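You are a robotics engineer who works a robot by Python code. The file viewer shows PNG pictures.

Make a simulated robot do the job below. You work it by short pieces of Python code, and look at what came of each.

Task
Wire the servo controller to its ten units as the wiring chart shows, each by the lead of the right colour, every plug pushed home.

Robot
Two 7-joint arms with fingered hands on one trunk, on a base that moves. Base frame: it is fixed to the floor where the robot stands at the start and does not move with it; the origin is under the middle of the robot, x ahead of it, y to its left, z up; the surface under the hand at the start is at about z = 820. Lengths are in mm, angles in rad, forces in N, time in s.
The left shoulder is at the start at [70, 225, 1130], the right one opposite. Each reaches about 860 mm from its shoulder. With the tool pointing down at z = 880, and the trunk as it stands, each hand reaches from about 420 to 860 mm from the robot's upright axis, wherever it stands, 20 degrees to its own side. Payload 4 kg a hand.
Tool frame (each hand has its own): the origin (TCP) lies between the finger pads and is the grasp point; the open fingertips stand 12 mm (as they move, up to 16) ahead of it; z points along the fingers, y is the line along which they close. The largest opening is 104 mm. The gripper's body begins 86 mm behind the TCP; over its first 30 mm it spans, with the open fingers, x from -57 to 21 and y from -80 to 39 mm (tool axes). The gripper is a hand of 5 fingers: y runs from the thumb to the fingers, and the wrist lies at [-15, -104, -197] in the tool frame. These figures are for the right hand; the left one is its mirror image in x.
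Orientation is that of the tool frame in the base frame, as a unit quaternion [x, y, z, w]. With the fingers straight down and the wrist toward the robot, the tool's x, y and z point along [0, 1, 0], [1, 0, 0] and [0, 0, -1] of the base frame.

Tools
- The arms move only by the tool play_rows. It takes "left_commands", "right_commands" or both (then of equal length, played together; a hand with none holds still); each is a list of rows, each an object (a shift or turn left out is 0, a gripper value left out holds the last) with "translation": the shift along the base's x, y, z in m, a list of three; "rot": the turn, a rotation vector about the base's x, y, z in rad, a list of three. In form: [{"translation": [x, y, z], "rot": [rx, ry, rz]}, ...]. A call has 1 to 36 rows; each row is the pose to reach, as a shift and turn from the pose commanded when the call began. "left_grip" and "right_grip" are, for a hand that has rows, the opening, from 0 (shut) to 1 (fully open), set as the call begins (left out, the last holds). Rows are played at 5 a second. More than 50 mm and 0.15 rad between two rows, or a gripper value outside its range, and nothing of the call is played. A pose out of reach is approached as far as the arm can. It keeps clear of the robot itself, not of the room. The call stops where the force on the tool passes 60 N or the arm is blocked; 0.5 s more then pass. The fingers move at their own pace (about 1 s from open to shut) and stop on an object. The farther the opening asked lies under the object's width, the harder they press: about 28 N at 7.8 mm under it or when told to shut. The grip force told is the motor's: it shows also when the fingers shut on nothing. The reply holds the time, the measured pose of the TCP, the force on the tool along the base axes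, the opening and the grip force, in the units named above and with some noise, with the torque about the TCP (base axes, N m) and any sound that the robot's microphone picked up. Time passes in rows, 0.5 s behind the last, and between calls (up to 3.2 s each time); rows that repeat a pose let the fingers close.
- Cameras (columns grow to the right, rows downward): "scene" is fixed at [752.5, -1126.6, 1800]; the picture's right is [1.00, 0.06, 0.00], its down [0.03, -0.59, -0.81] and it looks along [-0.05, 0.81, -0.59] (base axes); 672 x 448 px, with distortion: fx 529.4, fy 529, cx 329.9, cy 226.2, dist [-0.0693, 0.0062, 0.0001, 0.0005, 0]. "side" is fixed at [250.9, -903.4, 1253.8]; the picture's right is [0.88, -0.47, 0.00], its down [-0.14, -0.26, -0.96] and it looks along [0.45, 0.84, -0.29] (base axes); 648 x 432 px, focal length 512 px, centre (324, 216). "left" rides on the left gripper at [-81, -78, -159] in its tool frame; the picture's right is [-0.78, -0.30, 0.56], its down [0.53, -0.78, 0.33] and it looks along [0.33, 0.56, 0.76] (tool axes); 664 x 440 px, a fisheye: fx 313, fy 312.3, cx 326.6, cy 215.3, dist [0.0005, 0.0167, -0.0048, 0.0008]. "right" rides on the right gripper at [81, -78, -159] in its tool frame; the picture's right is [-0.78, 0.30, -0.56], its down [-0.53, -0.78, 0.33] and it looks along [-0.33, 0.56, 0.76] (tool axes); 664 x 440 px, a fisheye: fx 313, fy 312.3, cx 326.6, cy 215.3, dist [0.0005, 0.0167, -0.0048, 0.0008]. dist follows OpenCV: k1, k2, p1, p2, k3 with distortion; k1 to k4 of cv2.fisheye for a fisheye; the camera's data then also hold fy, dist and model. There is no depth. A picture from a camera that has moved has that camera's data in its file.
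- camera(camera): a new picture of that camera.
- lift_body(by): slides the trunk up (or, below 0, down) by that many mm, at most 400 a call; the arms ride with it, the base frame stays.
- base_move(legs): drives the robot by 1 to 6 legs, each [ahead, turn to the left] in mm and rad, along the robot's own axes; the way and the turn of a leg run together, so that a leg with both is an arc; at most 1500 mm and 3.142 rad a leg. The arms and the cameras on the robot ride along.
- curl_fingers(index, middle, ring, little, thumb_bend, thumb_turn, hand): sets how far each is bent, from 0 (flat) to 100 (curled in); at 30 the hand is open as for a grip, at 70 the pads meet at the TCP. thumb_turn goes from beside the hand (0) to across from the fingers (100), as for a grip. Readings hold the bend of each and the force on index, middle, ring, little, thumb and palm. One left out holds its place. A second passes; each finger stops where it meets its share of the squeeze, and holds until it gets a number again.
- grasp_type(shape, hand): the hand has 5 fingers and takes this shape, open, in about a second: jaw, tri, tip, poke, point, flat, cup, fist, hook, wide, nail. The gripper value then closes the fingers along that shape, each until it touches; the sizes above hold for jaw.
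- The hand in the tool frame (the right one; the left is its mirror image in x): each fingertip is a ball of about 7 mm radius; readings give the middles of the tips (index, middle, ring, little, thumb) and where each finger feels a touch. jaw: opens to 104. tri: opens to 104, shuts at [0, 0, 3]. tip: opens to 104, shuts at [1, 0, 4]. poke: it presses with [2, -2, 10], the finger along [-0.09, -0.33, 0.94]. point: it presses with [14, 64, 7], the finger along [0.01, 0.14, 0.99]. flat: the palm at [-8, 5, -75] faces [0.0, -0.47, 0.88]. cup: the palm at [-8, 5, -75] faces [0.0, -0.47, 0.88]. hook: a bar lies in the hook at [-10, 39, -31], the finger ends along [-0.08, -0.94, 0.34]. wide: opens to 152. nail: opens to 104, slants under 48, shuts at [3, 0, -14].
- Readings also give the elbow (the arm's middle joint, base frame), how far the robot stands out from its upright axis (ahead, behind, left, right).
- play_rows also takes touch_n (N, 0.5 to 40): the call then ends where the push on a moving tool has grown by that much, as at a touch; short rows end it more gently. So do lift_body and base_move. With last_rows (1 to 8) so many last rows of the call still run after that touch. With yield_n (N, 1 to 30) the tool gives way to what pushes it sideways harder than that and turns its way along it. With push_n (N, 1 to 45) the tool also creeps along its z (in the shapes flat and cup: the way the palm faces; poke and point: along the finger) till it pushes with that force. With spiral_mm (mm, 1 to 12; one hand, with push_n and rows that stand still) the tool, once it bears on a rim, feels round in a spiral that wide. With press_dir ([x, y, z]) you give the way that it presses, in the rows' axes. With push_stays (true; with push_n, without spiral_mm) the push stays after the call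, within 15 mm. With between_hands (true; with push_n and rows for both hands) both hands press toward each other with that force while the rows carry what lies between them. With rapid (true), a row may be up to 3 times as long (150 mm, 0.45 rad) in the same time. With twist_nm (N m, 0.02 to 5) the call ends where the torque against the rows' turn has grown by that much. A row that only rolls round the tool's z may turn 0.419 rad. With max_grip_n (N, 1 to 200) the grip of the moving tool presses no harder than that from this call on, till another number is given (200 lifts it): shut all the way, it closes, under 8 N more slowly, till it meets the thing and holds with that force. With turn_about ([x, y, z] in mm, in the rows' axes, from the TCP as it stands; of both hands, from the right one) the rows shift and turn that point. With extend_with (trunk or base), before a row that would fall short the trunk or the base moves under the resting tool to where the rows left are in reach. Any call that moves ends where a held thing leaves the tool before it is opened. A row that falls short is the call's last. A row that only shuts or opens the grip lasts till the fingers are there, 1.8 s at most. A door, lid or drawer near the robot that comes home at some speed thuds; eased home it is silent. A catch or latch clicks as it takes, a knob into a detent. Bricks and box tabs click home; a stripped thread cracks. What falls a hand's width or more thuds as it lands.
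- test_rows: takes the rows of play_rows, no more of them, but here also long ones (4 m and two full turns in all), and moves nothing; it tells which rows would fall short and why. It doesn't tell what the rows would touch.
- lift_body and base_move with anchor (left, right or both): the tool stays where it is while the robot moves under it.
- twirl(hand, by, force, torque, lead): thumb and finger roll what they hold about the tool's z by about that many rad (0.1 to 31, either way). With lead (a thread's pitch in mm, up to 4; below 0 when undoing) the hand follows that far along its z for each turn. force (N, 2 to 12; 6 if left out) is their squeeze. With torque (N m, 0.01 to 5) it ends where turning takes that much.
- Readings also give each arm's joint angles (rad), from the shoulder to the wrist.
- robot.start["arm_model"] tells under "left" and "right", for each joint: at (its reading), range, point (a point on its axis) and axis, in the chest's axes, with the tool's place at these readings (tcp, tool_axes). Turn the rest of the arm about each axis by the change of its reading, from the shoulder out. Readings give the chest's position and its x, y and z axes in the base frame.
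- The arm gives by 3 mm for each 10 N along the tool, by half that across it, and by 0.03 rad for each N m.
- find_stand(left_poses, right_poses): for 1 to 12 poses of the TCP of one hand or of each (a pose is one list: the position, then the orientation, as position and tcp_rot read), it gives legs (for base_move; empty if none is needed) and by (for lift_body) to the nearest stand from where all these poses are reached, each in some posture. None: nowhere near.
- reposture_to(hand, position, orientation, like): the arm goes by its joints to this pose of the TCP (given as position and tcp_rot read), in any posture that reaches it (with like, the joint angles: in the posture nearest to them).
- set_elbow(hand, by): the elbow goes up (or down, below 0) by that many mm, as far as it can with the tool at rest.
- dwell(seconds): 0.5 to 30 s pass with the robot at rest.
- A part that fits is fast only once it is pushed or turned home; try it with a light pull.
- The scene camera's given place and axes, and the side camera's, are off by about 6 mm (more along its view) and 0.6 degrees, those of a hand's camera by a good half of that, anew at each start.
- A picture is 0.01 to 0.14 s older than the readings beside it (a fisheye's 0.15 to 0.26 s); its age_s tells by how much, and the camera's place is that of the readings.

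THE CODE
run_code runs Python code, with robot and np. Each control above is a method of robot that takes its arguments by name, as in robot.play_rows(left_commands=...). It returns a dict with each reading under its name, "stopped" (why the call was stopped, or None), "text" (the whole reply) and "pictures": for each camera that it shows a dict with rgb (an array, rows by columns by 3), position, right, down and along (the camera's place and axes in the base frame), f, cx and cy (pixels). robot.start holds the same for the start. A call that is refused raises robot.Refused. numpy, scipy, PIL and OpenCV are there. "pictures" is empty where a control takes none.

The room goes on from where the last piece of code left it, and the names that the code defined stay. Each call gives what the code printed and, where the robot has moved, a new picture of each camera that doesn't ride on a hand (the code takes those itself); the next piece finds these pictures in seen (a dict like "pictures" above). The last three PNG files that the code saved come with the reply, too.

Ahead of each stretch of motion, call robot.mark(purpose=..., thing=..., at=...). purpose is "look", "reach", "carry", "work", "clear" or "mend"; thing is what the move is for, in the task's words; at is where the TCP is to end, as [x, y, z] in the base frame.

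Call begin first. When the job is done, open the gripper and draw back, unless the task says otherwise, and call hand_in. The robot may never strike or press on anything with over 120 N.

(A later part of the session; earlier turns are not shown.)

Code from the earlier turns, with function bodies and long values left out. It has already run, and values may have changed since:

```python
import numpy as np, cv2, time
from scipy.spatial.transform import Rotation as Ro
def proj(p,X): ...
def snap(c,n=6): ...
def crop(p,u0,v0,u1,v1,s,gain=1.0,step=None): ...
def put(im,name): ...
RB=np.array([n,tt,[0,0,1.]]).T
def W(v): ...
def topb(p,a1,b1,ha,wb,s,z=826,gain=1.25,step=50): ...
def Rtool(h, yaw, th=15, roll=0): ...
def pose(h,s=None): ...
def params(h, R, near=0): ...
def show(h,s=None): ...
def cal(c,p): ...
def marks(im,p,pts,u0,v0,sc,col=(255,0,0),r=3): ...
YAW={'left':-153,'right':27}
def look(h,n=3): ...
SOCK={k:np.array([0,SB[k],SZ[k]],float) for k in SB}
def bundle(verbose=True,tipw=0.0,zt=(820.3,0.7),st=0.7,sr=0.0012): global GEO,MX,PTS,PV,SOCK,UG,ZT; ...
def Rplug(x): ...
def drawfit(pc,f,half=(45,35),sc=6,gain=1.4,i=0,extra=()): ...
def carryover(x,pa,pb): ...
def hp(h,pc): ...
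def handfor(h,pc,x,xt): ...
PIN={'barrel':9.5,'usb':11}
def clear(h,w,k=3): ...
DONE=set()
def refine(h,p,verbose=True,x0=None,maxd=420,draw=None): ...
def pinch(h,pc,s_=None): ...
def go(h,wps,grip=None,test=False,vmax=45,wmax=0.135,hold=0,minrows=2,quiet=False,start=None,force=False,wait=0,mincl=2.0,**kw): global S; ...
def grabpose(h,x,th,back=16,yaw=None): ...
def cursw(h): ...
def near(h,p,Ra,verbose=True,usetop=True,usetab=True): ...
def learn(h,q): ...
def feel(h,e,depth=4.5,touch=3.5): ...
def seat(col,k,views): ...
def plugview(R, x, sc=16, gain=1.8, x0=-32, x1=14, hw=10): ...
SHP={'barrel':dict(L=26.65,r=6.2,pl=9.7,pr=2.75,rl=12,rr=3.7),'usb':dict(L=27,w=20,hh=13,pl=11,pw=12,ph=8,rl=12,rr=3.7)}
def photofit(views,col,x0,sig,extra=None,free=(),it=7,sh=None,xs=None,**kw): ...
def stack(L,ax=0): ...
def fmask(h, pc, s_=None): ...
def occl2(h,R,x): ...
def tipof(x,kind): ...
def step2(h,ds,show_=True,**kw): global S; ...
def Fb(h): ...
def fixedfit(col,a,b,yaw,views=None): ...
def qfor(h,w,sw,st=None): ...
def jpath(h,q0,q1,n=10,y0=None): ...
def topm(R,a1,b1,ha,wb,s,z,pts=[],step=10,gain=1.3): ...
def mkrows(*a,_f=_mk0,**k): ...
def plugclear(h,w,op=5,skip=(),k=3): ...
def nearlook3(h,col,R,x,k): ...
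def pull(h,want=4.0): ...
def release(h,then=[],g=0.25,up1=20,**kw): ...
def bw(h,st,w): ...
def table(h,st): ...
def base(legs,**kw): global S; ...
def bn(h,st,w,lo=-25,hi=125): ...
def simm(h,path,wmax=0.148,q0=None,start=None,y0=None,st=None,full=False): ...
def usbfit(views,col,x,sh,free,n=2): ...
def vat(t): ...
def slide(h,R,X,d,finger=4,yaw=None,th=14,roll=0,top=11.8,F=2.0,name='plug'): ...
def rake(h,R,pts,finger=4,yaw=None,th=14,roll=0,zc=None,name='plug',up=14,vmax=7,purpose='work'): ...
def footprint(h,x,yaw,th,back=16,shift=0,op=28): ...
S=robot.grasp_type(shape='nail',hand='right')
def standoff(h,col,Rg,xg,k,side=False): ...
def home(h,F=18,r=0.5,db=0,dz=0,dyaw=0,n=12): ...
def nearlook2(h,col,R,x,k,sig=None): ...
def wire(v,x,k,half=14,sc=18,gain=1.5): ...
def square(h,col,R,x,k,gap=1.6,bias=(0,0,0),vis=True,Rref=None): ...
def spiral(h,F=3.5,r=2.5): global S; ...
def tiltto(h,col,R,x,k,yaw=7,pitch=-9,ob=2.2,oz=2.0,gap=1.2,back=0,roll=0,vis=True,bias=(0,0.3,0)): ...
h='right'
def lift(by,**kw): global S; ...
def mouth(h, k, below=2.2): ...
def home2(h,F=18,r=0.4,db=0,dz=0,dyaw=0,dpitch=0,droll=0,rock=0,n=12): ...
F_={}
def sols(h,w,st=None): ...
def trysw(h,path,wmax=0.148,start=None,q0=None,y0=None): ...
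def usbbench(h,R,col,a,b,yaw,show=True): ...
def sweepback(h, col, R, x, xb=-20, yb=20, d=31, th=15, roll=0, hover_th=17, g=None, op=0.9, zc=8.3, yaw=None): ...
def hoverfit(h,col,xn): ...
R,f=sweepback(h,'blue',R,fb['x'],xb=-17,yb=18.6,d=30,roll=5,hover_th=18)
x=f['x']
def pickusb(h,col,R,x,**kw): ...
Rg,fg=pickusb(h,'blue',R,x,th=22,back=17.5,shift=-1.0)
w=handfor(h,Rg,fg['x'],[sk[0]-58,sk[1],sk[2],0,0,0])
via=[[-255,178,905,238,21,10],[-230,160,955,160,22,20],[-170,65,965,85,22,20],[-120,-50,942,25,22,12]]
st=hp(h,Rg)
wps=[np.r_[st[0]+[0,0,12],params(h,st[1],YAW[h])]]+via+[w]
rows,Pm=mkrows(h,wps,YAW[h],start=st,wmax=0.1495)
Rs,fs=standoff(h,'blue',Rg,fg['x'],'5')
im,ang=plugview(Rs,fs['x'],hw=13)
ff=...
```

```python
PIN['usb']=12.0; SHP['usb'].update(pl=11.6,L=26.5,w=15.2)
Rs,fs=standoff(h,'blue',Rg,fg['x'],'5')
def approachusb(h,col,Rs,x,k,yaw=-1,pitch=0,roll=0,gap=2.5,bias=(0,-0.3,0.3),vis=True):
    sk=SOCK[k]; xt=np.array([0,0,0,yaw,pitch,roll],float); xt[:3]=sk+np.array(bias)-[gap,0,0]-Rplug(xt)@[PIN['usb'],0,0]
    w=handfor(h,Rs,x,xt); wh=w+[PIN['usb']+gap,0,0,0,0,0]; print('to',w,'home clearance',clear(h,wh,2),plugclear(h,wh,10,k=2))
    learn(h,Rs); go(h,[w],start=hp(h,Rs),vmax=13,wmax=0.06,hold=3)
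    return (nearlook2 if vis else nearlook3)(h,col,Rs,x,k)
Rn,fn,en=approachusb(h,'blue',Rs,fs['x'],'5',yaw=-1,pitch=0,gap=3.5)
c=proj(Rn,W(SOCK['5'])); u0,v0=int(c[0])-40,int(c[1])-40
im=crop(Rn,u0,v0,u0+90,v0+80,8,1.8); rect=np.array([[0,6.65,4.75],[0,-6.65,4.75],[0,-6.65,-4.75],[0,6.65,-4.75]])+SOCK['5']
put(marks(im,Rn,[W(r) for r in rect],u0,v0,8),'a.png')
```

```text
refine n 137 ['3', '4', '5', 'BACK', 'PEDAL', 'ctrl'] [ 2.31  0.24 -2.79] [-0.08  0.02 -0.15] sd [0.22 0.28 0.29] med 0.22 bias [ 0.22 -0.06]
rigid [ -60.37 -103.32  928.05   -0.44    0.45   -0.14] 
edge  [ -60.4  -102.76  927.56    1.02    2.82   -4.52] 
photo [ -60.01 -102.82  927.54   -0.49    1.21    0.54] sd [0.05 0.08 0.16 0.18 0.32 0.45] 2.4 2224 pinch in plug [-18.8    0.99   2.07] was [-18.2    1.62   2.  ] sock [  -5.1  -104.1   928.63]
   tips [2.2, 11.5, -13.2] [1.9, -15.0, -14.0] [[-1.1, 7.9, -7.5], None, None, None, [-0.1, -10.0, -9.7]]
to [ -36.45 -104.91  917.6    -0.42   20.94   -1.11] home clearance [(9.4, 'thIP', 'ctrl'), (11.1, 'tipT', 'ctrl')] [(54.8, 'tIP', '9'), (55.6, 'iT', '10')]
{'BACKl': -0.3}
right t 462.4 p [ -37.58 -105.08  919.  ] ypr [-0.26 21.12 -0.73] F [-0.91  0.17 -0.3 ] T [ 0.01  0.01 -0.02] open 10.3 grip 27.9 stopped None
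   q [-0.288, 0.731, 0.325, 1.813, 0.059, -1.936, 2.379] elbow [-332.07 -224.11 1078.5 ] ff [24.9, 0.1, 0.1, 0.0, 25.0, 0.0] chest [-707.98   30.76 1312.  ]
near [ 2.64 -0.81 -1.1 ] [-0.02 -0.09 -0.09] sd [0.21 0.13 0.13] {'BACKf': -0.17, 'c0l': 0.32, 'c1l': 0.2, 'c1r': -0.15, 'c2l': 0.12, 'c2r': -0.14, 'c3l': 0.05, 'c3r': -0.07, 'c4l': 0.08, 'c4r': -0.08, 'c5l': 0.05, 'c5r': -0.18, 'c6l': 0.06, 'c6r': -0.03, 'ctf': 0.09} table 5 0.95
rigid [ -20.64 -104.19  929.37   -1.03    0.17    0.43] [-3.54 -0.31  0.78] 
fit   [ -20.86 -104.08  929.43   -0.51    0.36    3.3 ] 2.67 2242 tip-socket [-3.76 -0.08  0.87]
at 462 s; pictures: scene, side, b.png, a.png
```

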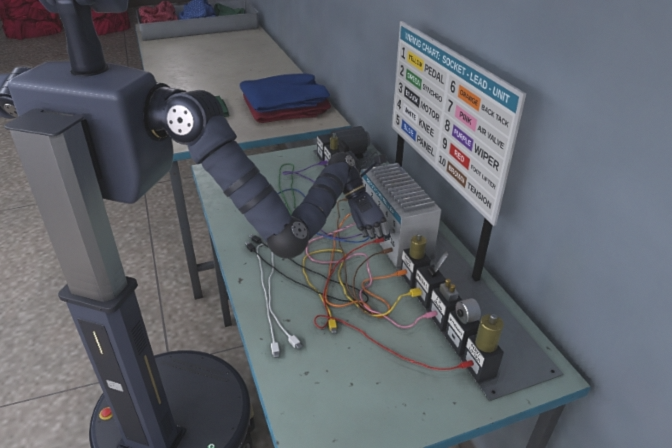

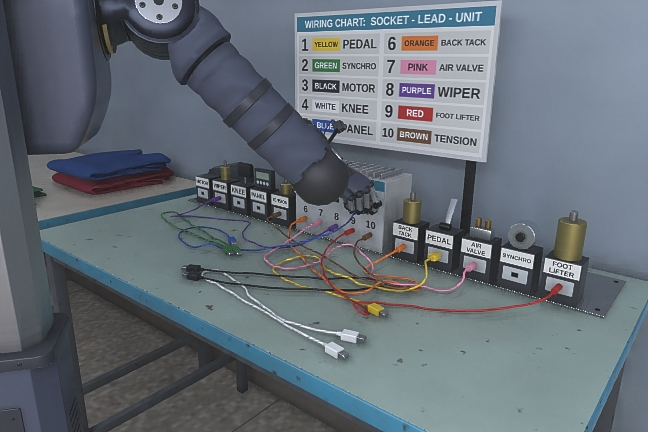

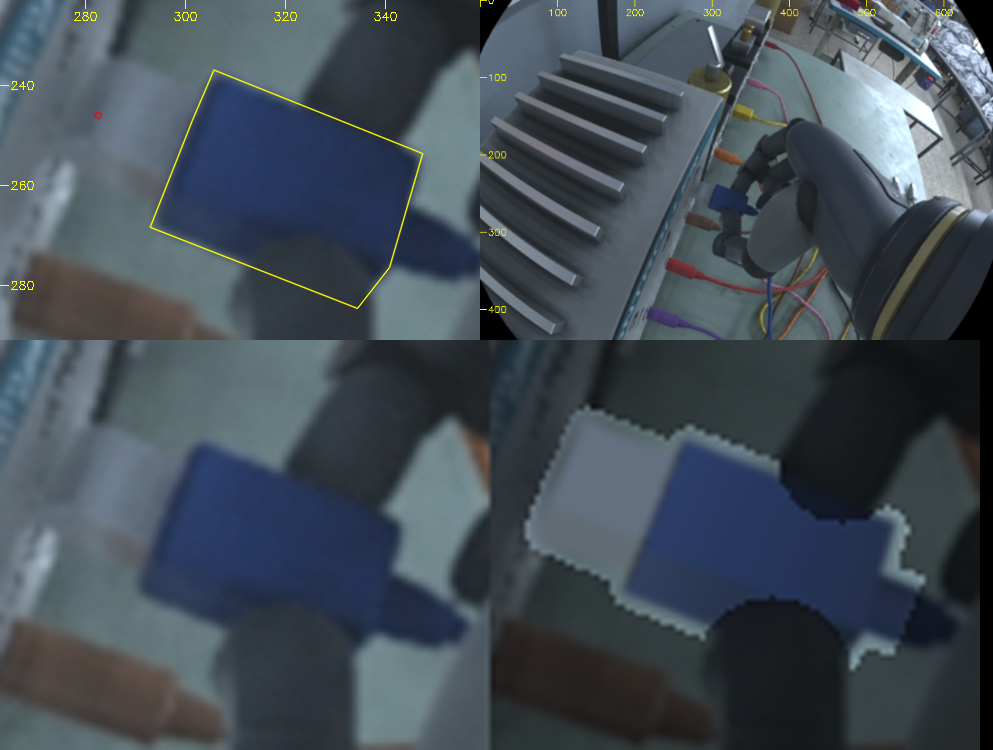

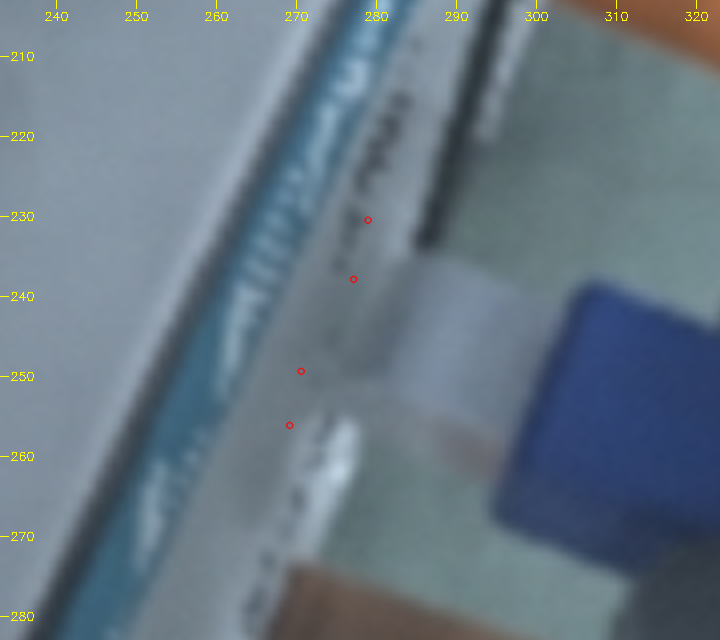

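```python
robot.mark(purpose='work',thing='blue plug into socket 5',at=W(pose(h)[0]+[15,0,0]).tolist())
e=np.array([-3.65,-0.2,0.8]); F0=Fb(h); feel(h,e-[0,-0.2,0.3],depth=4.5,touch=3.5); dF=Fb(h)-F0; print('dF',dF)
Rn2,f2,e2=nearlook2(h,'blue',Rs,fs['x'],'5'); mouth(h,'5')
```

```text
right t 465.0 p [ -33.41 -105.22  917.1 ] ypr [-0.26 21.12 -0.73] F [-0.33  1.01  0.1 ] T [ 0.03 -0.01  0.  ] open 9.7 grip 28.0 stopped stopped in row 10 (right hand): the force on the tool changed by as much as was asked; the commanded pose now lies on the row's line, as far along as the tool got
   q [-0.276, 0.735, 0.323, 1.792, 0.058, -1.925, 2.372] elbow [-335.47 -219.85 1077.9 ] ff [25.7, 0.0, 0.0, 0.0, 25.9, 0.0] chest [-708.3    30.78 1312.  ]
   tips [2.2, 11.5, -13.2] [1.9, -14.1, -14.9] [[-0.1, 8.5, -8.9], None, None, None, [-0.2, -8.9, -12.8]]
   >> stopped in row 10 (right hand): the force on the tool changed by as much as was asked; the commanded pose now lies on the row's line, as far along as the tool got
dF [-0.35  0.87  0.31]
near [ 1.08 -1.49 -1.55] [-0.06 -0.04 -0.09] sd [0.21 0.13 0.12] {'BACKf': -0.14, 'c0l': 0.27, 'c0r': -0.07, 'c1l': 0.17, 'c1r': -0.23, 'c2l': 0.1, 'c2r': -0.14, 'c3l': 0.06, 'c3r': -0.06, 'c4l': 0.09, 'c4r': -0.03, 'c5l': 0.06, 'c5r': -0.16, 'c6l': 0.05, 'c6r': -0.04, 'ctf': 0.09} table 3 0.72
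rigid [ -15.59 -105.01  928.17   -1.05    0.27    0.35] [ 1.51 -1.12 -0.4 ] 
fit   [ -16.31 -104.97  927.89    0.74   -0.7     4.03] 2.77 2166 tip-socket [ 0.79 -0.71 -0.88]
   F [-0.33  1.01  0.1 ] mouth moment [ 39.  -5. -29.] (+b: socket wants nose down; +z: wants nose left)
at 465 s; pictures: scene, side, b.png
```

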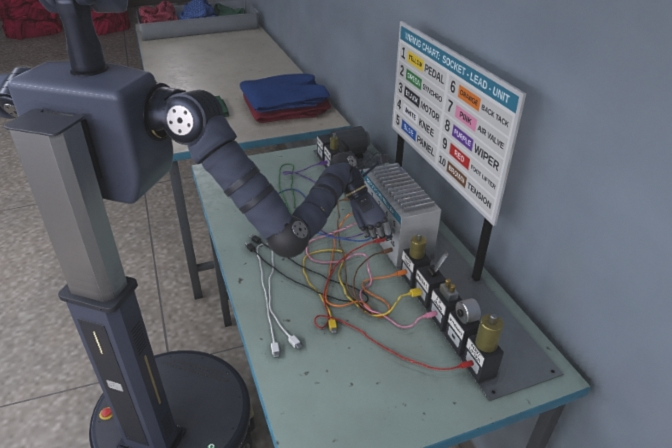

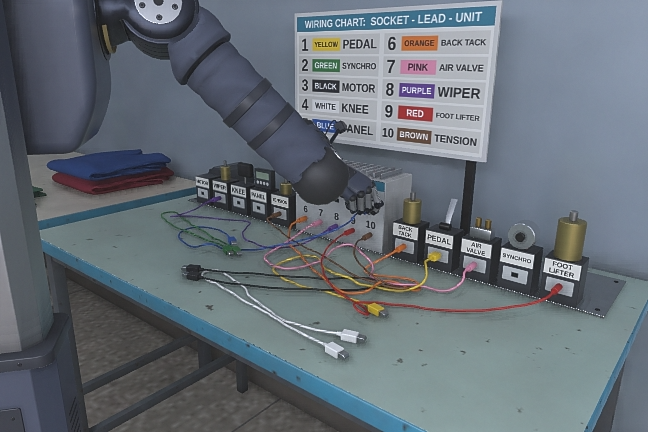

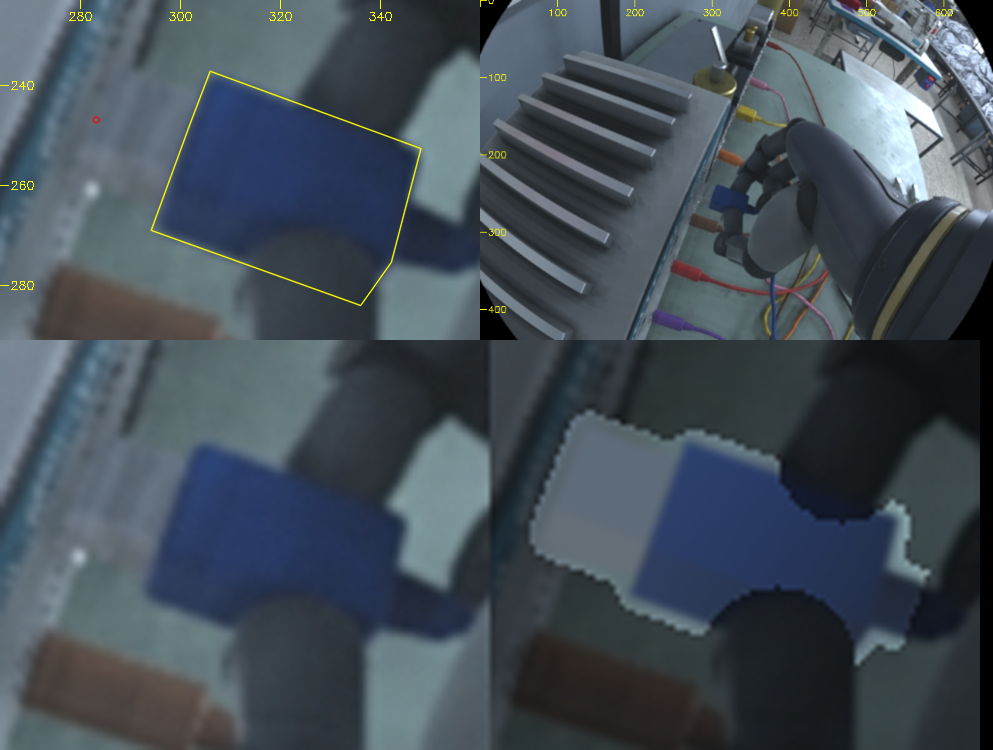

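```python
def search2(h,db,dz,F=7,r=0.9,rock=2.5,n=12,droll=0,dyaw=0,dpitch=0):
    ds=[]
    for i in range(n):
        u=min(1,(i+1)/2); wig=float(2<=i<n-2)
        ds.append([0,db*u+r*np.sin((i-2)*0.9)*wig,dz*u+r*np.cos((i-2)*0.9)*wig,dyaw*u,dpitch*u,droll*u+rock*np.sin((i-2)*1.4)*wig])
    step2(h,ds,push_n=F,press_dir=(RB@[1,0,0]).tolist()); return 'snap' in S['text']
search2(h,0.6,1.0,F=7,droll=-1.0)
Rn3,f3,e3=nearlook2(h,'blue',Rs,fs['x'],'5',sig=(2,1,.3,3,3,2)); mouth(h,'5')
```

```text
right t 468.4 p [ -30.06 -105.78  917.1 ] ypr [-0.44 20.92 -1.72] F [-6.7  -3.24 -0.2 ] T [-0.03 -0.06 -0.01] open 9.7 grip 27.3 stopped None
   q [-0.255, 0.737, 0.309, 1.773, 0.04, -1.934, 2.363] elbow [-327.75 -216.5  1074.9 ] ff [27.1, 0.0, 0.0, 0.0, 25.8, 0.0] chest [-708.11   29.94 1312.  ]
   tips [2.2, 11.5, -13.2] [1.1, -13.6, -16.4] [[1.2, 7.2, -11.3], None, None, None, [0.8, -9.2, -14.7]]
near [ 1.72 -0.17 -0.84] [-0.12 -0.04 -0.03] sd [0.21 0.13 0.15] {'BACKf': -0.21, 'c0l': 0.29, 'c1l': 0.2, 'c1r': -0.2, 'c2l': 0.1, 'c2r': -0.18, 'c3l': 0.02, 'c3r': -0.12, 'c4l': 0.02, 'c4r': -0.08, 'c5l': 0.07, 'c5r': -0.17, 'c6r': 0.06, 'ctf': 0.08} table 3 0.62
rigid [ -12.94 -105.36  928.9    -1.17    0.16   -0.75] [ 4.16 -1.5   0.3 ] 
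fit   [ -14.29 -105.2   928.93   -0.85    0.32    2.1 ] 3.47 2104 tip-socket [ 2.81 -1.27  0.37]
   F [-6.7  -3.24 -0.2 ] mouth moment [-67.  12.  61.] (+b: socket wants nose down; +z: wants nose left)
at 468 s; pictures: scene, side, b.png
```

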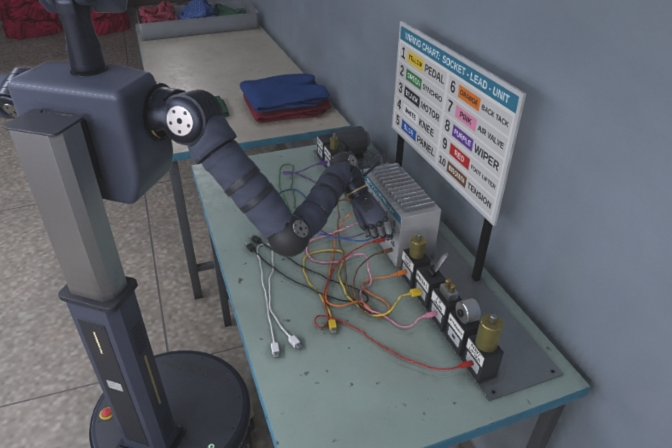

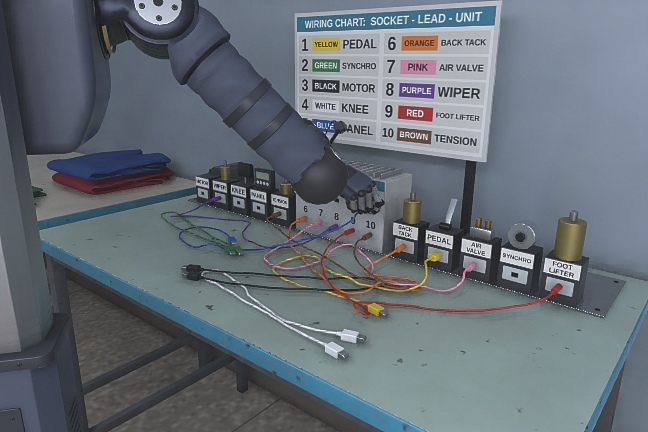

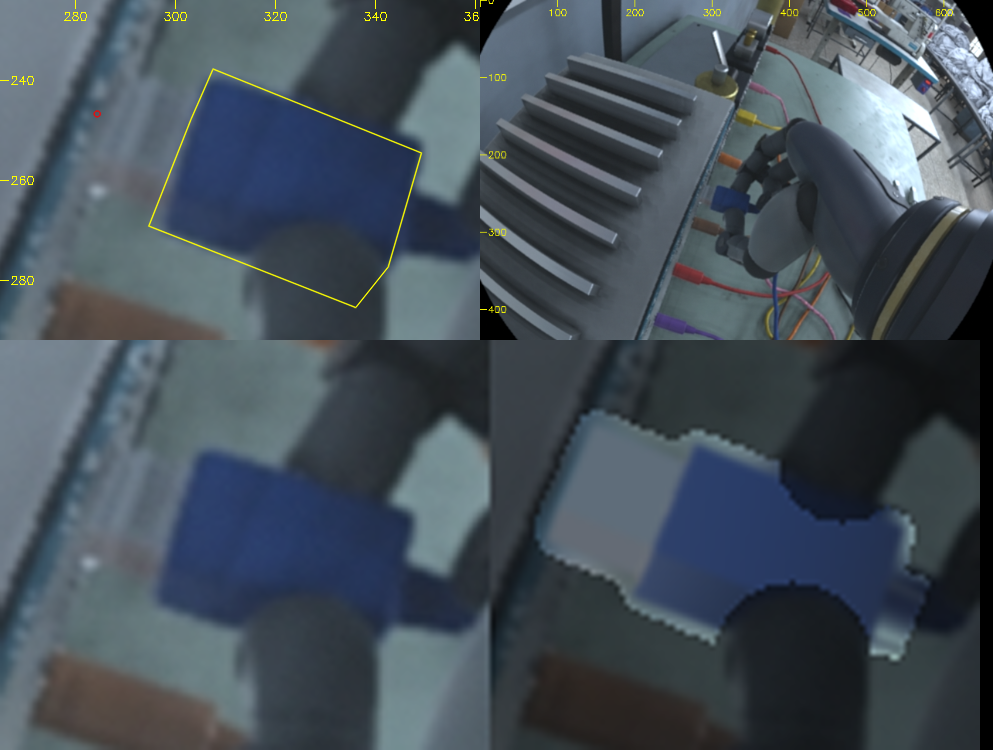

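```python
def bodyfit(h,col,Rn,x0,k,sig=(3,2,.4,7,3,2),show=True):
    # fit with the shell's region left out
    pp=pinch(h,Rn,Rn['S']); x=np.array(x0,float); off=OFFP
    for it in range(2):
        m=fmask(h,Rn); Rp=Rplug(x); B=np.array([[a,b,c] for a in (2.0,40) for b in (-14,14) for c in (-4,4)])@Rp.T+x[:3]
        cv2.fillConvexPoly(m,cv2.convexHull(np.round(proj(Rn,W(B))).astype(np.int32)),1); m|=occl2(h,Rn,x)
        f=photofit([(Rn,m)],col,x0,sig,xs=x,extra=lambda y:(Rplug(y).T@(pp-y[:3])-off)/[4,.6,.5],it=7,xmin=-32); x=f['x']
    e=tipof(x,'usb')-SOCK[k]; print('body',x,'sd',f['sd'],round(f['rms'],2),'tip-socket',e,'pinch in plug',Rplug(x).T@(pp-x[:3]))
    return f,e
OFFP=np.array([-18.8,1.0,2.07]); ims=[]
for Rv,fv in ((Rn,fn),(Rn2,f2),(Rn3,f3)):
    ff,ee=bodyfit(h,'blue',Rv,carryover(fs['x'],Rs,Rv),'5'); ims.append(drawfit(Rv,ff,(44,32),6,gain=1.9))
put(stack(ims,1),'a.png'); f3=ff
```

```text
body [ -20.94 -104.28  928.99   -0.38    0.44    3.84] sd [0.03 0.07 0.12 0.15 0.23 0.59] 1.96 tip-socket [-3.84 -0.25  0.46] pinch in plug [-18.48   1.41   2.44]
body [ -16.33 -104.9   927.95    0.81   -0.84    4.59] sd [0.04 0.11 0.2  0.2  0.33 0.89] 2.29 tip-socket [ 0.77 -0.63 -0.85] pinch in plug [-18.24   1.18   2.26]
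body [ -14.4  -104.8   929.02    1.6    -0.85   -0.19] sd [0.07 0.12 0.23 0.31 0.54 0.74] 2.23 tip-socket [ 2.69 -0.36  0.22] pinch in plug [-18.17   0.63   2.58]
at 468 s; pictures: a.png
```

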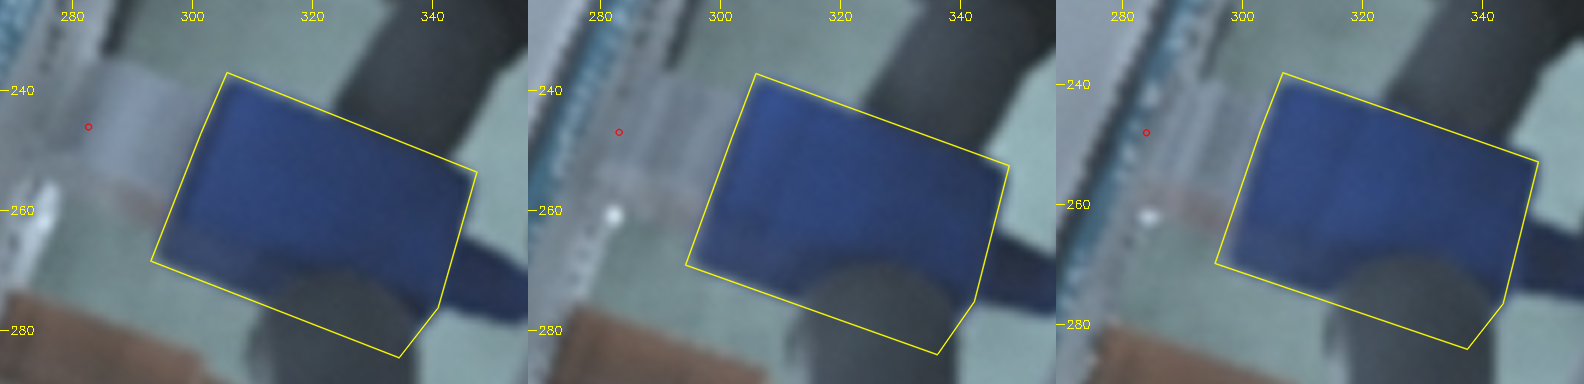

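```python
ok=home2(h,F=13,r=0.35,db=-0.7,dz=0,dyaw=-1.5,rock=2.5,n=12); print(ok); mouth(h,'5')
def bodylook(h,col,Rs,x,k):
    P=look(h,3); Rn=near(h,P,Rs,verbose=False); Rn['S']=P['S']; x0=carryover(x,Rs,Rn); print('rigid tip-socket',tipof(x0,'usb')-SOCK[k])
    f,e=bodyfit(h,col,Rn,x0,k); put(stack([drawfit(Rn,f,(44,32),6,gain=1.9),cv2.resize(crop(Rn,0,0,664,440,1,1.3,100),(580,384))],1),'b.png'); return Rn,f,e
Rn4,f4,e4=bodylook(h,'blue',Rs,fs['x'],'5')
```

```text
right t 471.0 p [ -25.78 -106.18  917.3 ] ypr [-2.03 21.08 -2.05] F [-12.5   -0.02  -0.8 ] T [-0.05 -0.15  0.02] open 9.9 grip 28.0 stopped None
   q [-0.218, 0.735, 0.298, 1.737, 0.028, -1.941, 2.361] elbow [-323.06 -209.03 1072.  ] ff [25.6, 0.0, 0.1, 0.0, 25.3, 0.0] chest [-709.63   30.7  1312.8 ]
   tips [2.2, 11.5, -13.2] [1.1, -13.6, -16.4] [[1.7, 8.0, -11.5], None, None, None, [2.2, -8.7, -13.9]]
False
   F [-10.94  -0.06  -0.98] mouth moment [-52. -38.   3.] (+b: socket wants nose down; +z: wants nose left)
rigid tip-socket [ 9.51 -2.55  0.14]
body [ -10.12 -105.05  928.62    2.84   -1.91   -0.25] sd [0.05 0.11 0.18 0.2  0.3  0.65] 1.86 tip-socket [ 6.96 -0.35 -0.4 ] pinch in plug [-17.1    0.99   2.54]
at 471 s; pictures: scene, side, b.png
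```

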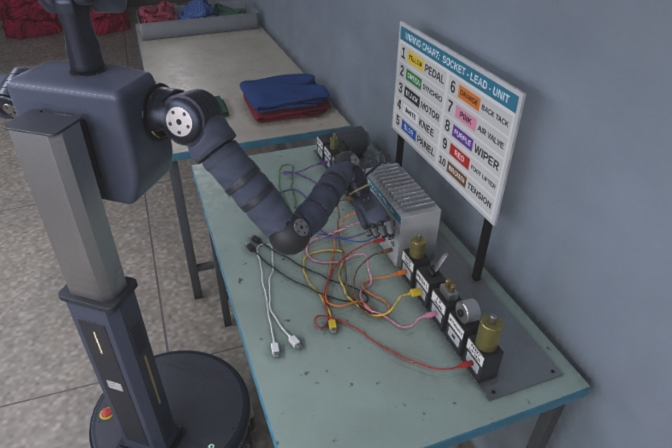

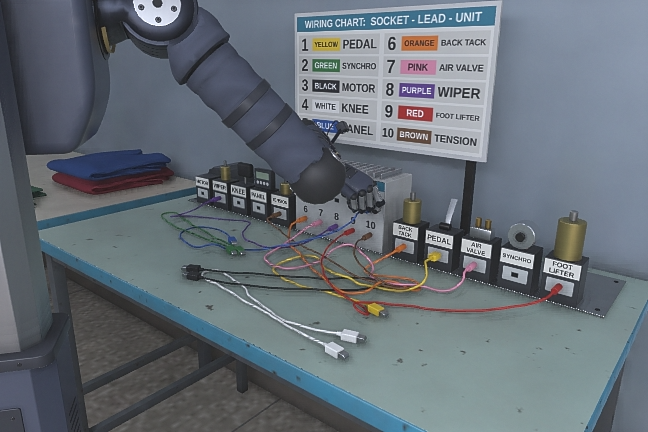

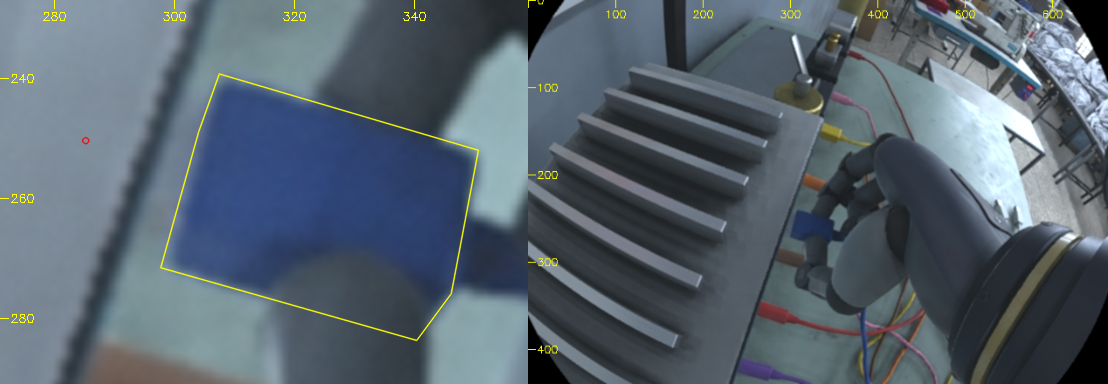

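```python
ok=home2(h,F=19,r=0.35,db=0.2,dz=-0.3,dyaw=-1.0,rock=1.5,n=11); print(ok); mouth(h,'5')
Rn5,f5,e5=bodylook(h,'blue',Rs,fs['x'],'5')
if ok: pull(h)
```

```text
right t 473.4 p [ -18.53 -105.24  916.5 ] ypr [-3.11 21.05 -2.07] F [-17.57   1.59  -1.7 ] T [-0.04 -0.28 -0.1 ] open 9.8 grip 27.8 stopped None
   q [-0.187, 0.733, 0.291, 1.702, 0.021, -1.943, 2.361] elbow [-322.06 -203.59 1069.2 ] ff [25.0, 0.0, 0.0, 0.0, 26.5, 0.1] chest [-710.69   31.8  1313.6 ]
   tips [2.2, 11.5, -13.2] [1.1, -13.6, -16.4] [[2.0, 8.2, -12.0], None, None, None, [-0.9, -8.6, -14.4]]
   >> heard: snap
True
   F [-17.08   1.29  -0.74] mouth moment [ -24.  -78. -148.] (+b: socket wants nose down; +z: wants nose left)
rigid tip-socket [14.49 -1.95 -0.45]
body [  -5.89 -104.59  928.55    0.43    0.71    2.67] sd [0.07 0.15 0.27 0.35 0.65 0.82] 1.83 tip-socket [11.21 -0.4   0.07] pinch in plug [-16.2    1.24   2.68]
right t 475.6 p [ -22.   -104.96  916.8 ] ypr [-2.84 20.96 -1.99] F [3.65 1.17 0.1 ] T [-0.04  0.01  0.02] open 9.2 grip 27.6 stopped None
   q [-0.206, 0.726, 0.304, 1.731, 0.016, -1.951, 2.36] elbow [-324.06 -206.   1069.1 ] ff [25.5, 0.0, 0.1, 0.0, 27.2, 0.0] chest [-707.8   32.2 1313.4]
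   tips [2.2, 11.5, -13.2] [1.7, -13.0, -14.5] [[1.1, 7.8, -11.0], None, None, None, [2.2, -9.3, -13.1]]
pull: force -17.1 -> 4.2 moved [-3.47  0.28  0.3 ]
at 476 s; pictures: scene, side, b.png
```

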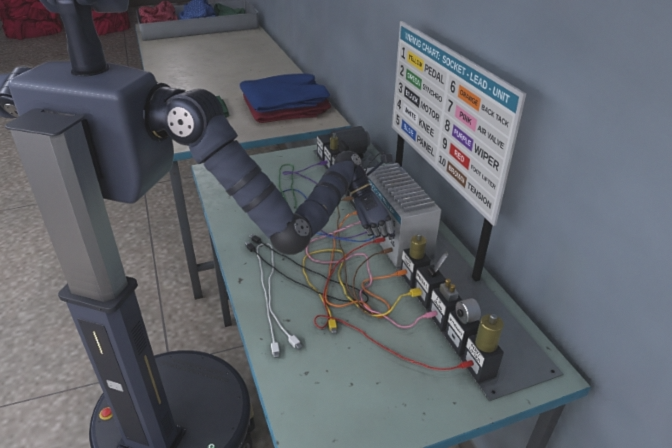

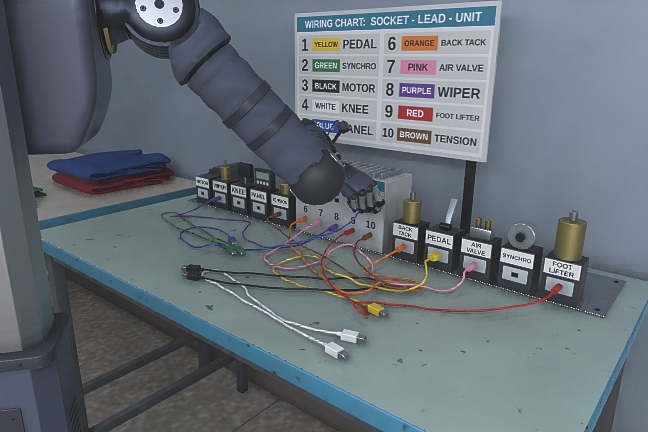

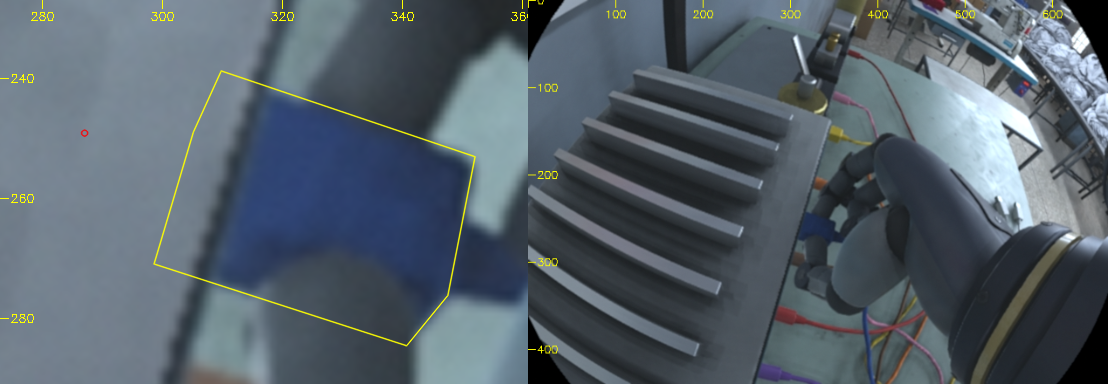

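```python
DONE.add('5')
robot.mark(purpose='clear',thing='blue plug in socket 5',at=W([-110,-150,955]).tolist())
release(h,then=[[-115,-160,958,-10,24,6]],g=0.27,hold=1)
P=look(h,4); R1=refine(h,P); R1['h']=h; R1['S']=P['S']
f=seat('blue','5',[R1]); put(stack([drawfit(R1,f,(48,34),7,gain=1.6),crop(R1,0,0,664,440,1,1.3,100)],1),'a.png')
sc_=cal('scene',snap('scene',8)); sd_=cal('side',snap('side',8))
put(topb(sd_,20,600,500,1200,1.25,gain=1.3),'b.png')
F_['W1']=fixedfit('white',*F_['W1'][[0,1,3]])['x']; F_['W2']=fixedfit('white',*F_['W2'][[0,1,3]])['x']
for t in (15,22): print(t); sols(h,grabpose(h,F_['W1'],t,17))
```

```text
right t 479.6 p [-118.27 -161.34  959.8 ] ypr [-9.98 24.12  6.42] F [ 0.24 -0.21 -0.3 ] T [ 0.03  0.02 -0.01] open 28.5 grip 0.0 stopped None
   q [-0.796, 0.791, 0.628, 2.171, 0.391, -1.96, 2.768] elbow [-376.76 -313.57 1141.7 ] ff [0.1, 0.0, 0.0, 0.0, 0.0, 0.0] chest [-708.04   30.35 1311.5 ]
refine n 204 ['4', 'AIR', 'BACK', 'PEDAL', 'SYNCHRO', 'ctrl'] [ 0.66  1.31 -1.75] [-0.08 -0.03  0.16] sd [0.37 0.32 0.38] med 0.21 bias [ 0.17 -0.18]
seat blue 5 gap 0.27 [-0.92 -0.81  0.  ] 51 0.42
white [-348.88 -316.2   825.57  286.68] 0.22 47
white [-403.58 -323.25  825.57  263.04] 0.26 43
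15
  sw -80 [ 0.94  0.31  2.47  1.88 -1.42 -0.85  1.6 ] 0.09 1116
  sw -60 [ 0.75  0.11  2.3   1.88 -1.27 -1.13  1.68] 0.27 1064
  sw -40 [ 0.53 -0.05  2.08  1.88 -1.1  -1.4   1.79] 0.35 1021
  sw -20 [ 0.28 -0.16  1.84  1.88 -0.92 -1.65  1.95] 0.24 994
  sw 0 [ 0.   -0.19  1.57  1.88 -0.68 -1.85  2.15] 0.15 984
  sw 80 [-0.94  0.3   0.67  1.88  0.6  -1.91 -2.94] 0.06 1116
22
  sw -80 [ 0.94  0.24  2.48  1.9  -1.41 -0.76  1.73] 0.08 1113
  sw -60 [ 0.76  0.04  2.29  1.9  -1.27 -1.04  1.81] 0.27 1063
  sw -40 [ 0.53 -0.12  2.06  1.9  -1.12 -1.31  1.93] 0.28 1022
  sw -20 [ 0.27 -0.22  1.8   1.9  -0.95 -1.56  2.08] 0.18 996
  sw 0 [-0.01 -0.24  1.52  1.9  -0.73 -1.78  2.27] 0.16 987
  sw 20 [-0.29 -0.19  1.25  1.9  -0.47 -1.94  2.52] 0.06 996
  sw 80 [-0.93  0.31  0.6   1.9   0.5  -1.93 -2.83] 0.08 1113
  sw 100 [-1.08  0.55  0.45  1.9   0.76 -1.76 -2.59] 0.07 1166
at 480 s; pictures: scene, side, a.png, b.png
```

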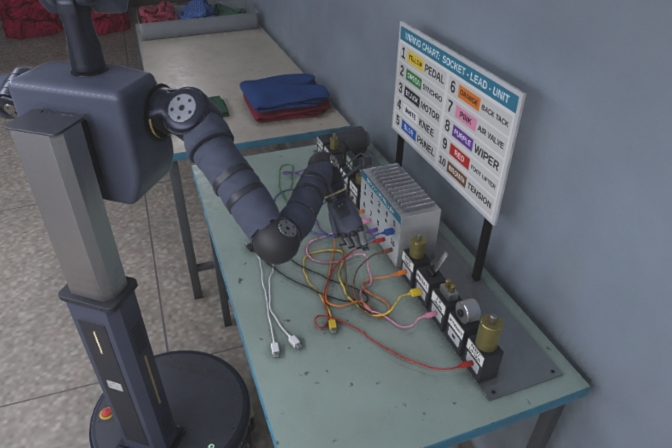

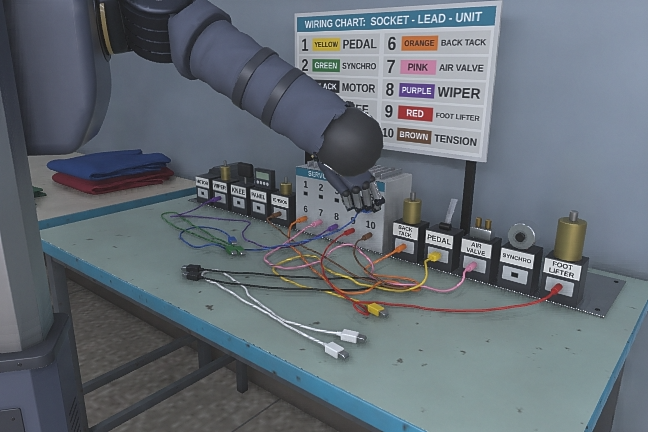

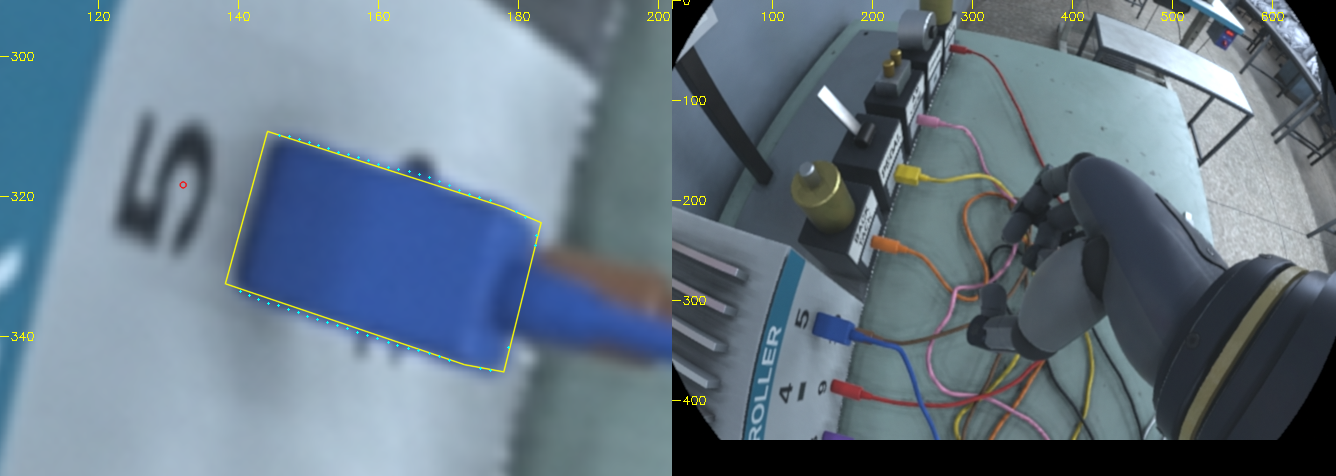

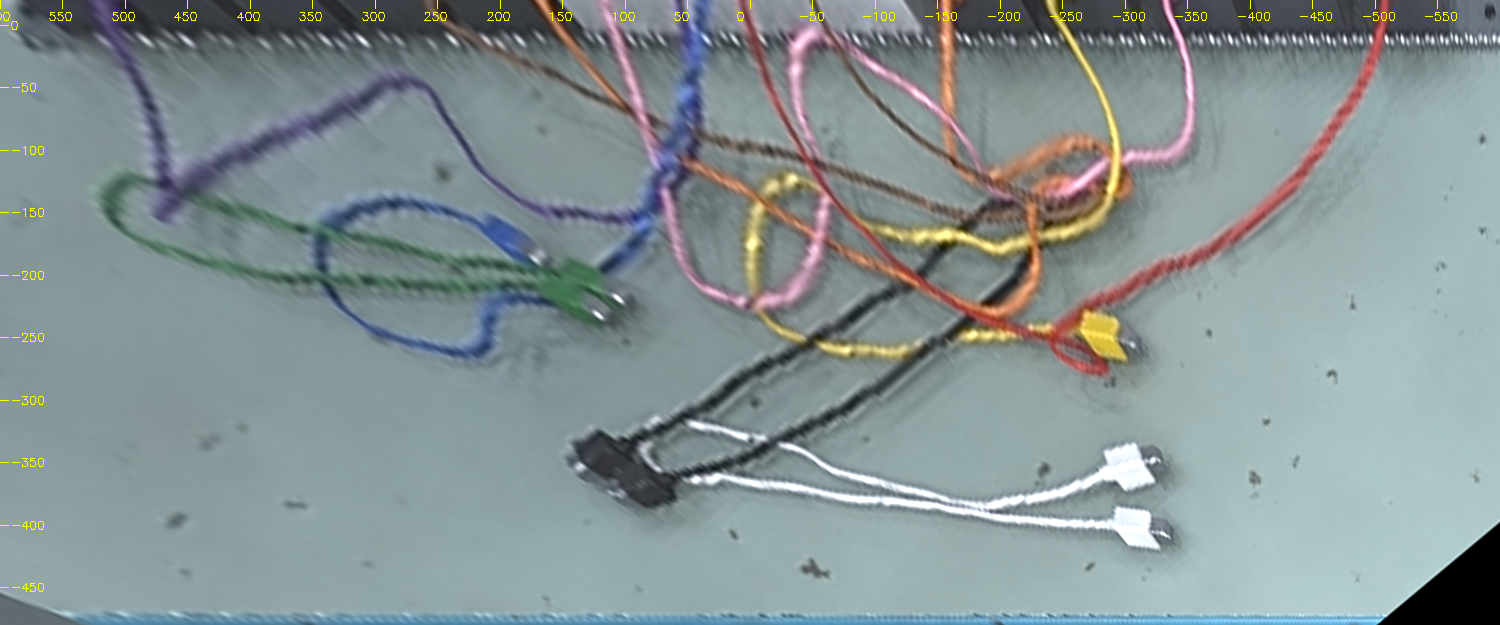

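```python
xw=F_['W1'].copy(); wg=grabpose(h,xw,20,17); hov=wg+[0,0,30,0,0,0]; hov[3]-=360; print(hov)
for via in ([[-220,-290,930,-25,18,5]],[[-200,-330,915,-15,15,10],[-310,-330,880,-50,16,5]]):
    o,Pm=trysw(h,via+[hov]); go(h,via+[hov],test=True)
```

```text
[-354.29 -302.31  844.02  -73.32   20.      0.  ]
12 [0.07 0.45 1.67 0.32 2.43 0.   0.  ] err 65 end [-0.72  0.05  0.89  1.99  0.15 -2.01  3.  ] clr (109.3, 'thIP', 'ctrl') dq 0.1 right hand would fall short: row 9, 10, 11, 12 (row 9: joint 6, 7 at its end (1 is at the shoulder); short by 7.0 mm and 0.052 rad; another posture of
13 right hand would fall short: row 10, 11, 12, 13 (row 10: joint 6, 7 at its end (1 is at the shoulder); short by 9.0 mm and 0.07 rad; another posture of the arm reaches the last pose; with extend_with the robot looks for a place from which the rows are in reach)
right fingertips at the last pose, as now bent (base frame): [[613.0, -281.0, 857.0], [618.0, -248.0, 884.0], [609.0, -233.0, 887.0], [602.0, -222.0, 889.0], [646.0, -253.0, 858.0]] [(331, 0.33), (327, 0.32), (326, 0.31), (329, 0.32), (329, 0.32), (327, 0.32), (331, 0.33), (338, 0.36), (347, 0.39), (358, 0.43), (370, 0.48), (379, 0.51), (383, 0.53)]
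clearance ((109.1, 'thIP', 'ctrl'), 0)
14 [0.   0.45 1.59 0.34 2.33 0.   0.  ] err 65 end [-0.72  0.05  0.89  1.99  0.15 -2.01  3.  ] clr (105.4, 'thIP', 'ctrl') dq 0.11 right hand would fall short: row 12, 13, 14 (row 12: joint 6, 7 at its end (1 is at the shoulder); short by 5.0 mm and 0.035 rad; another posture of t
15 right hand would fall short: row 13, 14, 15 (row 13: joint 6, 7 at its end (1 is at the shoulder); short by 8.0 mm and 0.052 rad; another posture of the arm reaches the last pose; with extend_with the robot looks for a place from which the rows are in reach)
right fingertips at the last pose, as now bent (base frame): [[613.0, -281.0, 857.0], [618.0, -248.0, 884.0], [609.0, -233.0, 887.0], [602.0, -222.0, 889.0], [646.0, -253.0, 858.0]] [(334, 0.34), (337, 0.35), (345, 0.38), (356, 0.43), (368, 0.47), (360, 0.44), (353, 0.41), (349, 0.4), (349, 0.4), (352, 0.41), (358, 0.43), (364, 0.46), (372, 0.49), (379, 0.51), (383, 0.53)]
clearance ((105.6, 'thIP', 'ctrl'), 0)
at 480 s; pictures: scene, side
```

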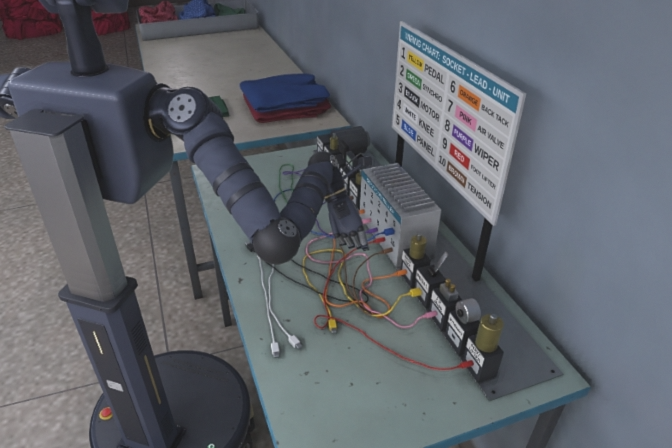

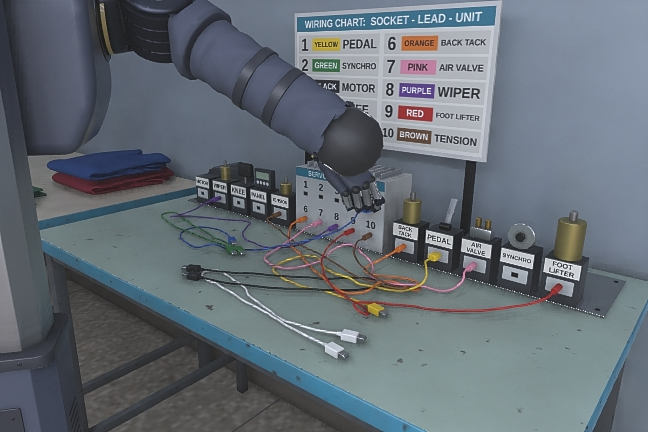

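```python
sols(h,hov); sols(h,hov+[0,0,25,0,0,0])
```

```text
  sw -180 [ 2.84  1.46  1.87  1.98  1.45 -0.7  -2.12] 0.13 1325
  sw -80 [ 0.99  0.26  2.43  1.98 -1.4  -0.82  1.62] 0.14 1126
  sw -60 [ 0.79  0.06  2.26  1.98 -1.27 -1.11  1.7 ] 0.31 1070
  sw -40 [ 0.55 -0.1   2.05  1.98 -1.13 -1.39  1.82] 0.3 1025
  sw -20 [ 0.28 -0.2   1.8   1.98 -0.95 -1.65  1.97] 0.21 996
  sw 0 [-0.01 -0.22  1.54  1.98 -0.74 -1.87  2.17] 0.13 985
  sw -160 [ 2.    1.22  2.49  2.06  1.6  -0.4  -2.11] 0.07 1340
  sw -100 [ 1.23  0.48  2.51  2.06 -1.53 -0.54  1.51] 0.06 1200
  sw -80 [ 1.03  0.26  2.38  2.06 -1.4  -0.85  1.56] 0.18 1136
  sw -60 [ 0.81  0.07  2.22  2.06 -1.28 -1.15  1.64] 0.34 1076
  sw -40 [ 0.56 -0.09  2.02  2.06 -1.14 -1.43  1.76] 0.31 1028
  sw -20 [ 0.29 -0.18  1.79  2.06 -0.97 -1.7   1.91] 0.22 996
  sw 0 [-0.01 -0.21  1.54  2.06 -0.76 -1.93  2.11] 0.07 985
at 480 s; pictures: none, as the robot has not moved
```

```python
hov=wg+[0,0,34,0,0,0]; hov[3]-=360
q1,m=qfor(h,hov,-30); print(q1,m); jpath(h,S[h+'_joint angles'],q1)
```

```text
[ 0.42 -0.15  1.93  2.   -1.05 -1.53  1.88] 0.24874993210819546
0.0 [-118. -162.  961.] [-10.  24.   6.] [(101.3, 'thIP', 'ctrl')] elbow [-380. -313. 1144.]
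0.1 [ -70. -172. 1002.] [-12.  35.  13.] [(62.0, 'thIP', 'ctrl')] elbow [-393. -295. 1112.]
0.2 [ -41. -202. 1040.] [-16.  44.  18.] [(74.8, 'thIP', 'ctrl')] elbow [-402. -270. 1081.]
0.3 [ -33. -244. 1066.] [-21.  51.  22.] [(106.9, 'tipT', 'BACKtop')] elbow [-410. -240. 1053.]
0.4 [ -44. -292. 1076.] [-28.  54.  24.] [(127.1, 'tipT', 'PEDALtop')] elbow [-415. -204. 1028.]
0.5 [ -74. -337. 1065.] [-37.  55.  26.] [(134.1, 'thIP', 'PEDALtop')] elbow [-419. -163. 1009.]
0.6 [-117. -369. 1035.] [-48.  51.  25.] [(140.7, 'thIP', 'AIRtop')] elbow [-422. -118.  995.]
0.7 [-171. -383.  991.] [-58.  46.  22.] [(155.2, 'thIP', 'AIRtop')] elbow [-425.  -71.  988.]
0.8 [-230. -376.  941.] [-66.  38.  17.] [(196.2, 'thIP', 'AIRtop')] elbow [-427.  -23.  987.]
0.9 [-292. -348.  891.] [-71.  30.   9.] [(225.8, 'wrist', 'BACKtop')] elbow [-430.   26.  994.]
1.0 [-354. -302.  848.] [-73.  20.   0.] [(234.4, 'wrist', 'ctrl')] elbow [-435.   73. 1008.]
at 480 s; pictures: none, as the robot has not moved
```

```python
def repost(h,w,q):
    global S
    Rb=RB@Rtool(h,*w[3:]); S=robot.reposture_to(hand=h,position=W(w[:3]).tolist(),orientation=Ro.from_matrix(Rb).as_quat().tolist(),like=[float(v) for v in q])
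    YAW[h]=params(h,pose(h)[1],w[3])[0]; show(h)
    for l in S['text'].split('\n'):
        if not l.startswith(('left_','right_','clock','trunk travel','robot x','stands out','chest ')) and 'joints allow' not in l: print('   >>',l)
robot.mark(purpose='reach',thing='white plug',at=W(wg[:3]).tolist())
repost(h,hov,q1)
xw[3]-=360
R,f=hoverfit(h,'white',xw)
fw2=usbbench(h,R,'white',*(F_['W2'][[0,1,3]]-[0,0,360]))
put(np.hstack([topm(R,-230,-220,220,180,3,ZT+6),cv2.resize(crop(R,0,0,664,440,1,1.2,100),(996,660))]),'b.png')
```

```text
right t 483.1 p [-355.55 -302.25  846.6 ] ypr [-73.2   19.94   0.06] F [-0.5  0.1  0.1] T [ 0.   -0.02  0.01] open 28.5 grip 0.1 stopped None
   q [0.705, -0.002, 2.183, 1.993, -1.218, -1.218, 1.73] elbow [-350.62  105.95 1055.5 ] ff [0.0, 0.0, 0.0, 0.1, 0.0, 0.0] chest [-707.7    29.88 1311.7 ]
white [-349.81 -316.71  825.57  -72.02] 0.32 38
white [-349.99 -317.3   825.57  -72.72] 5.29 1627
white [-349.99 -317.31  825.57  -72.75] 5.31 1629
white [-404.51 -324.24  825.57  -96.78] 5.0 1028
at 483 s; pictures: scene, side, a.png, b.png
```

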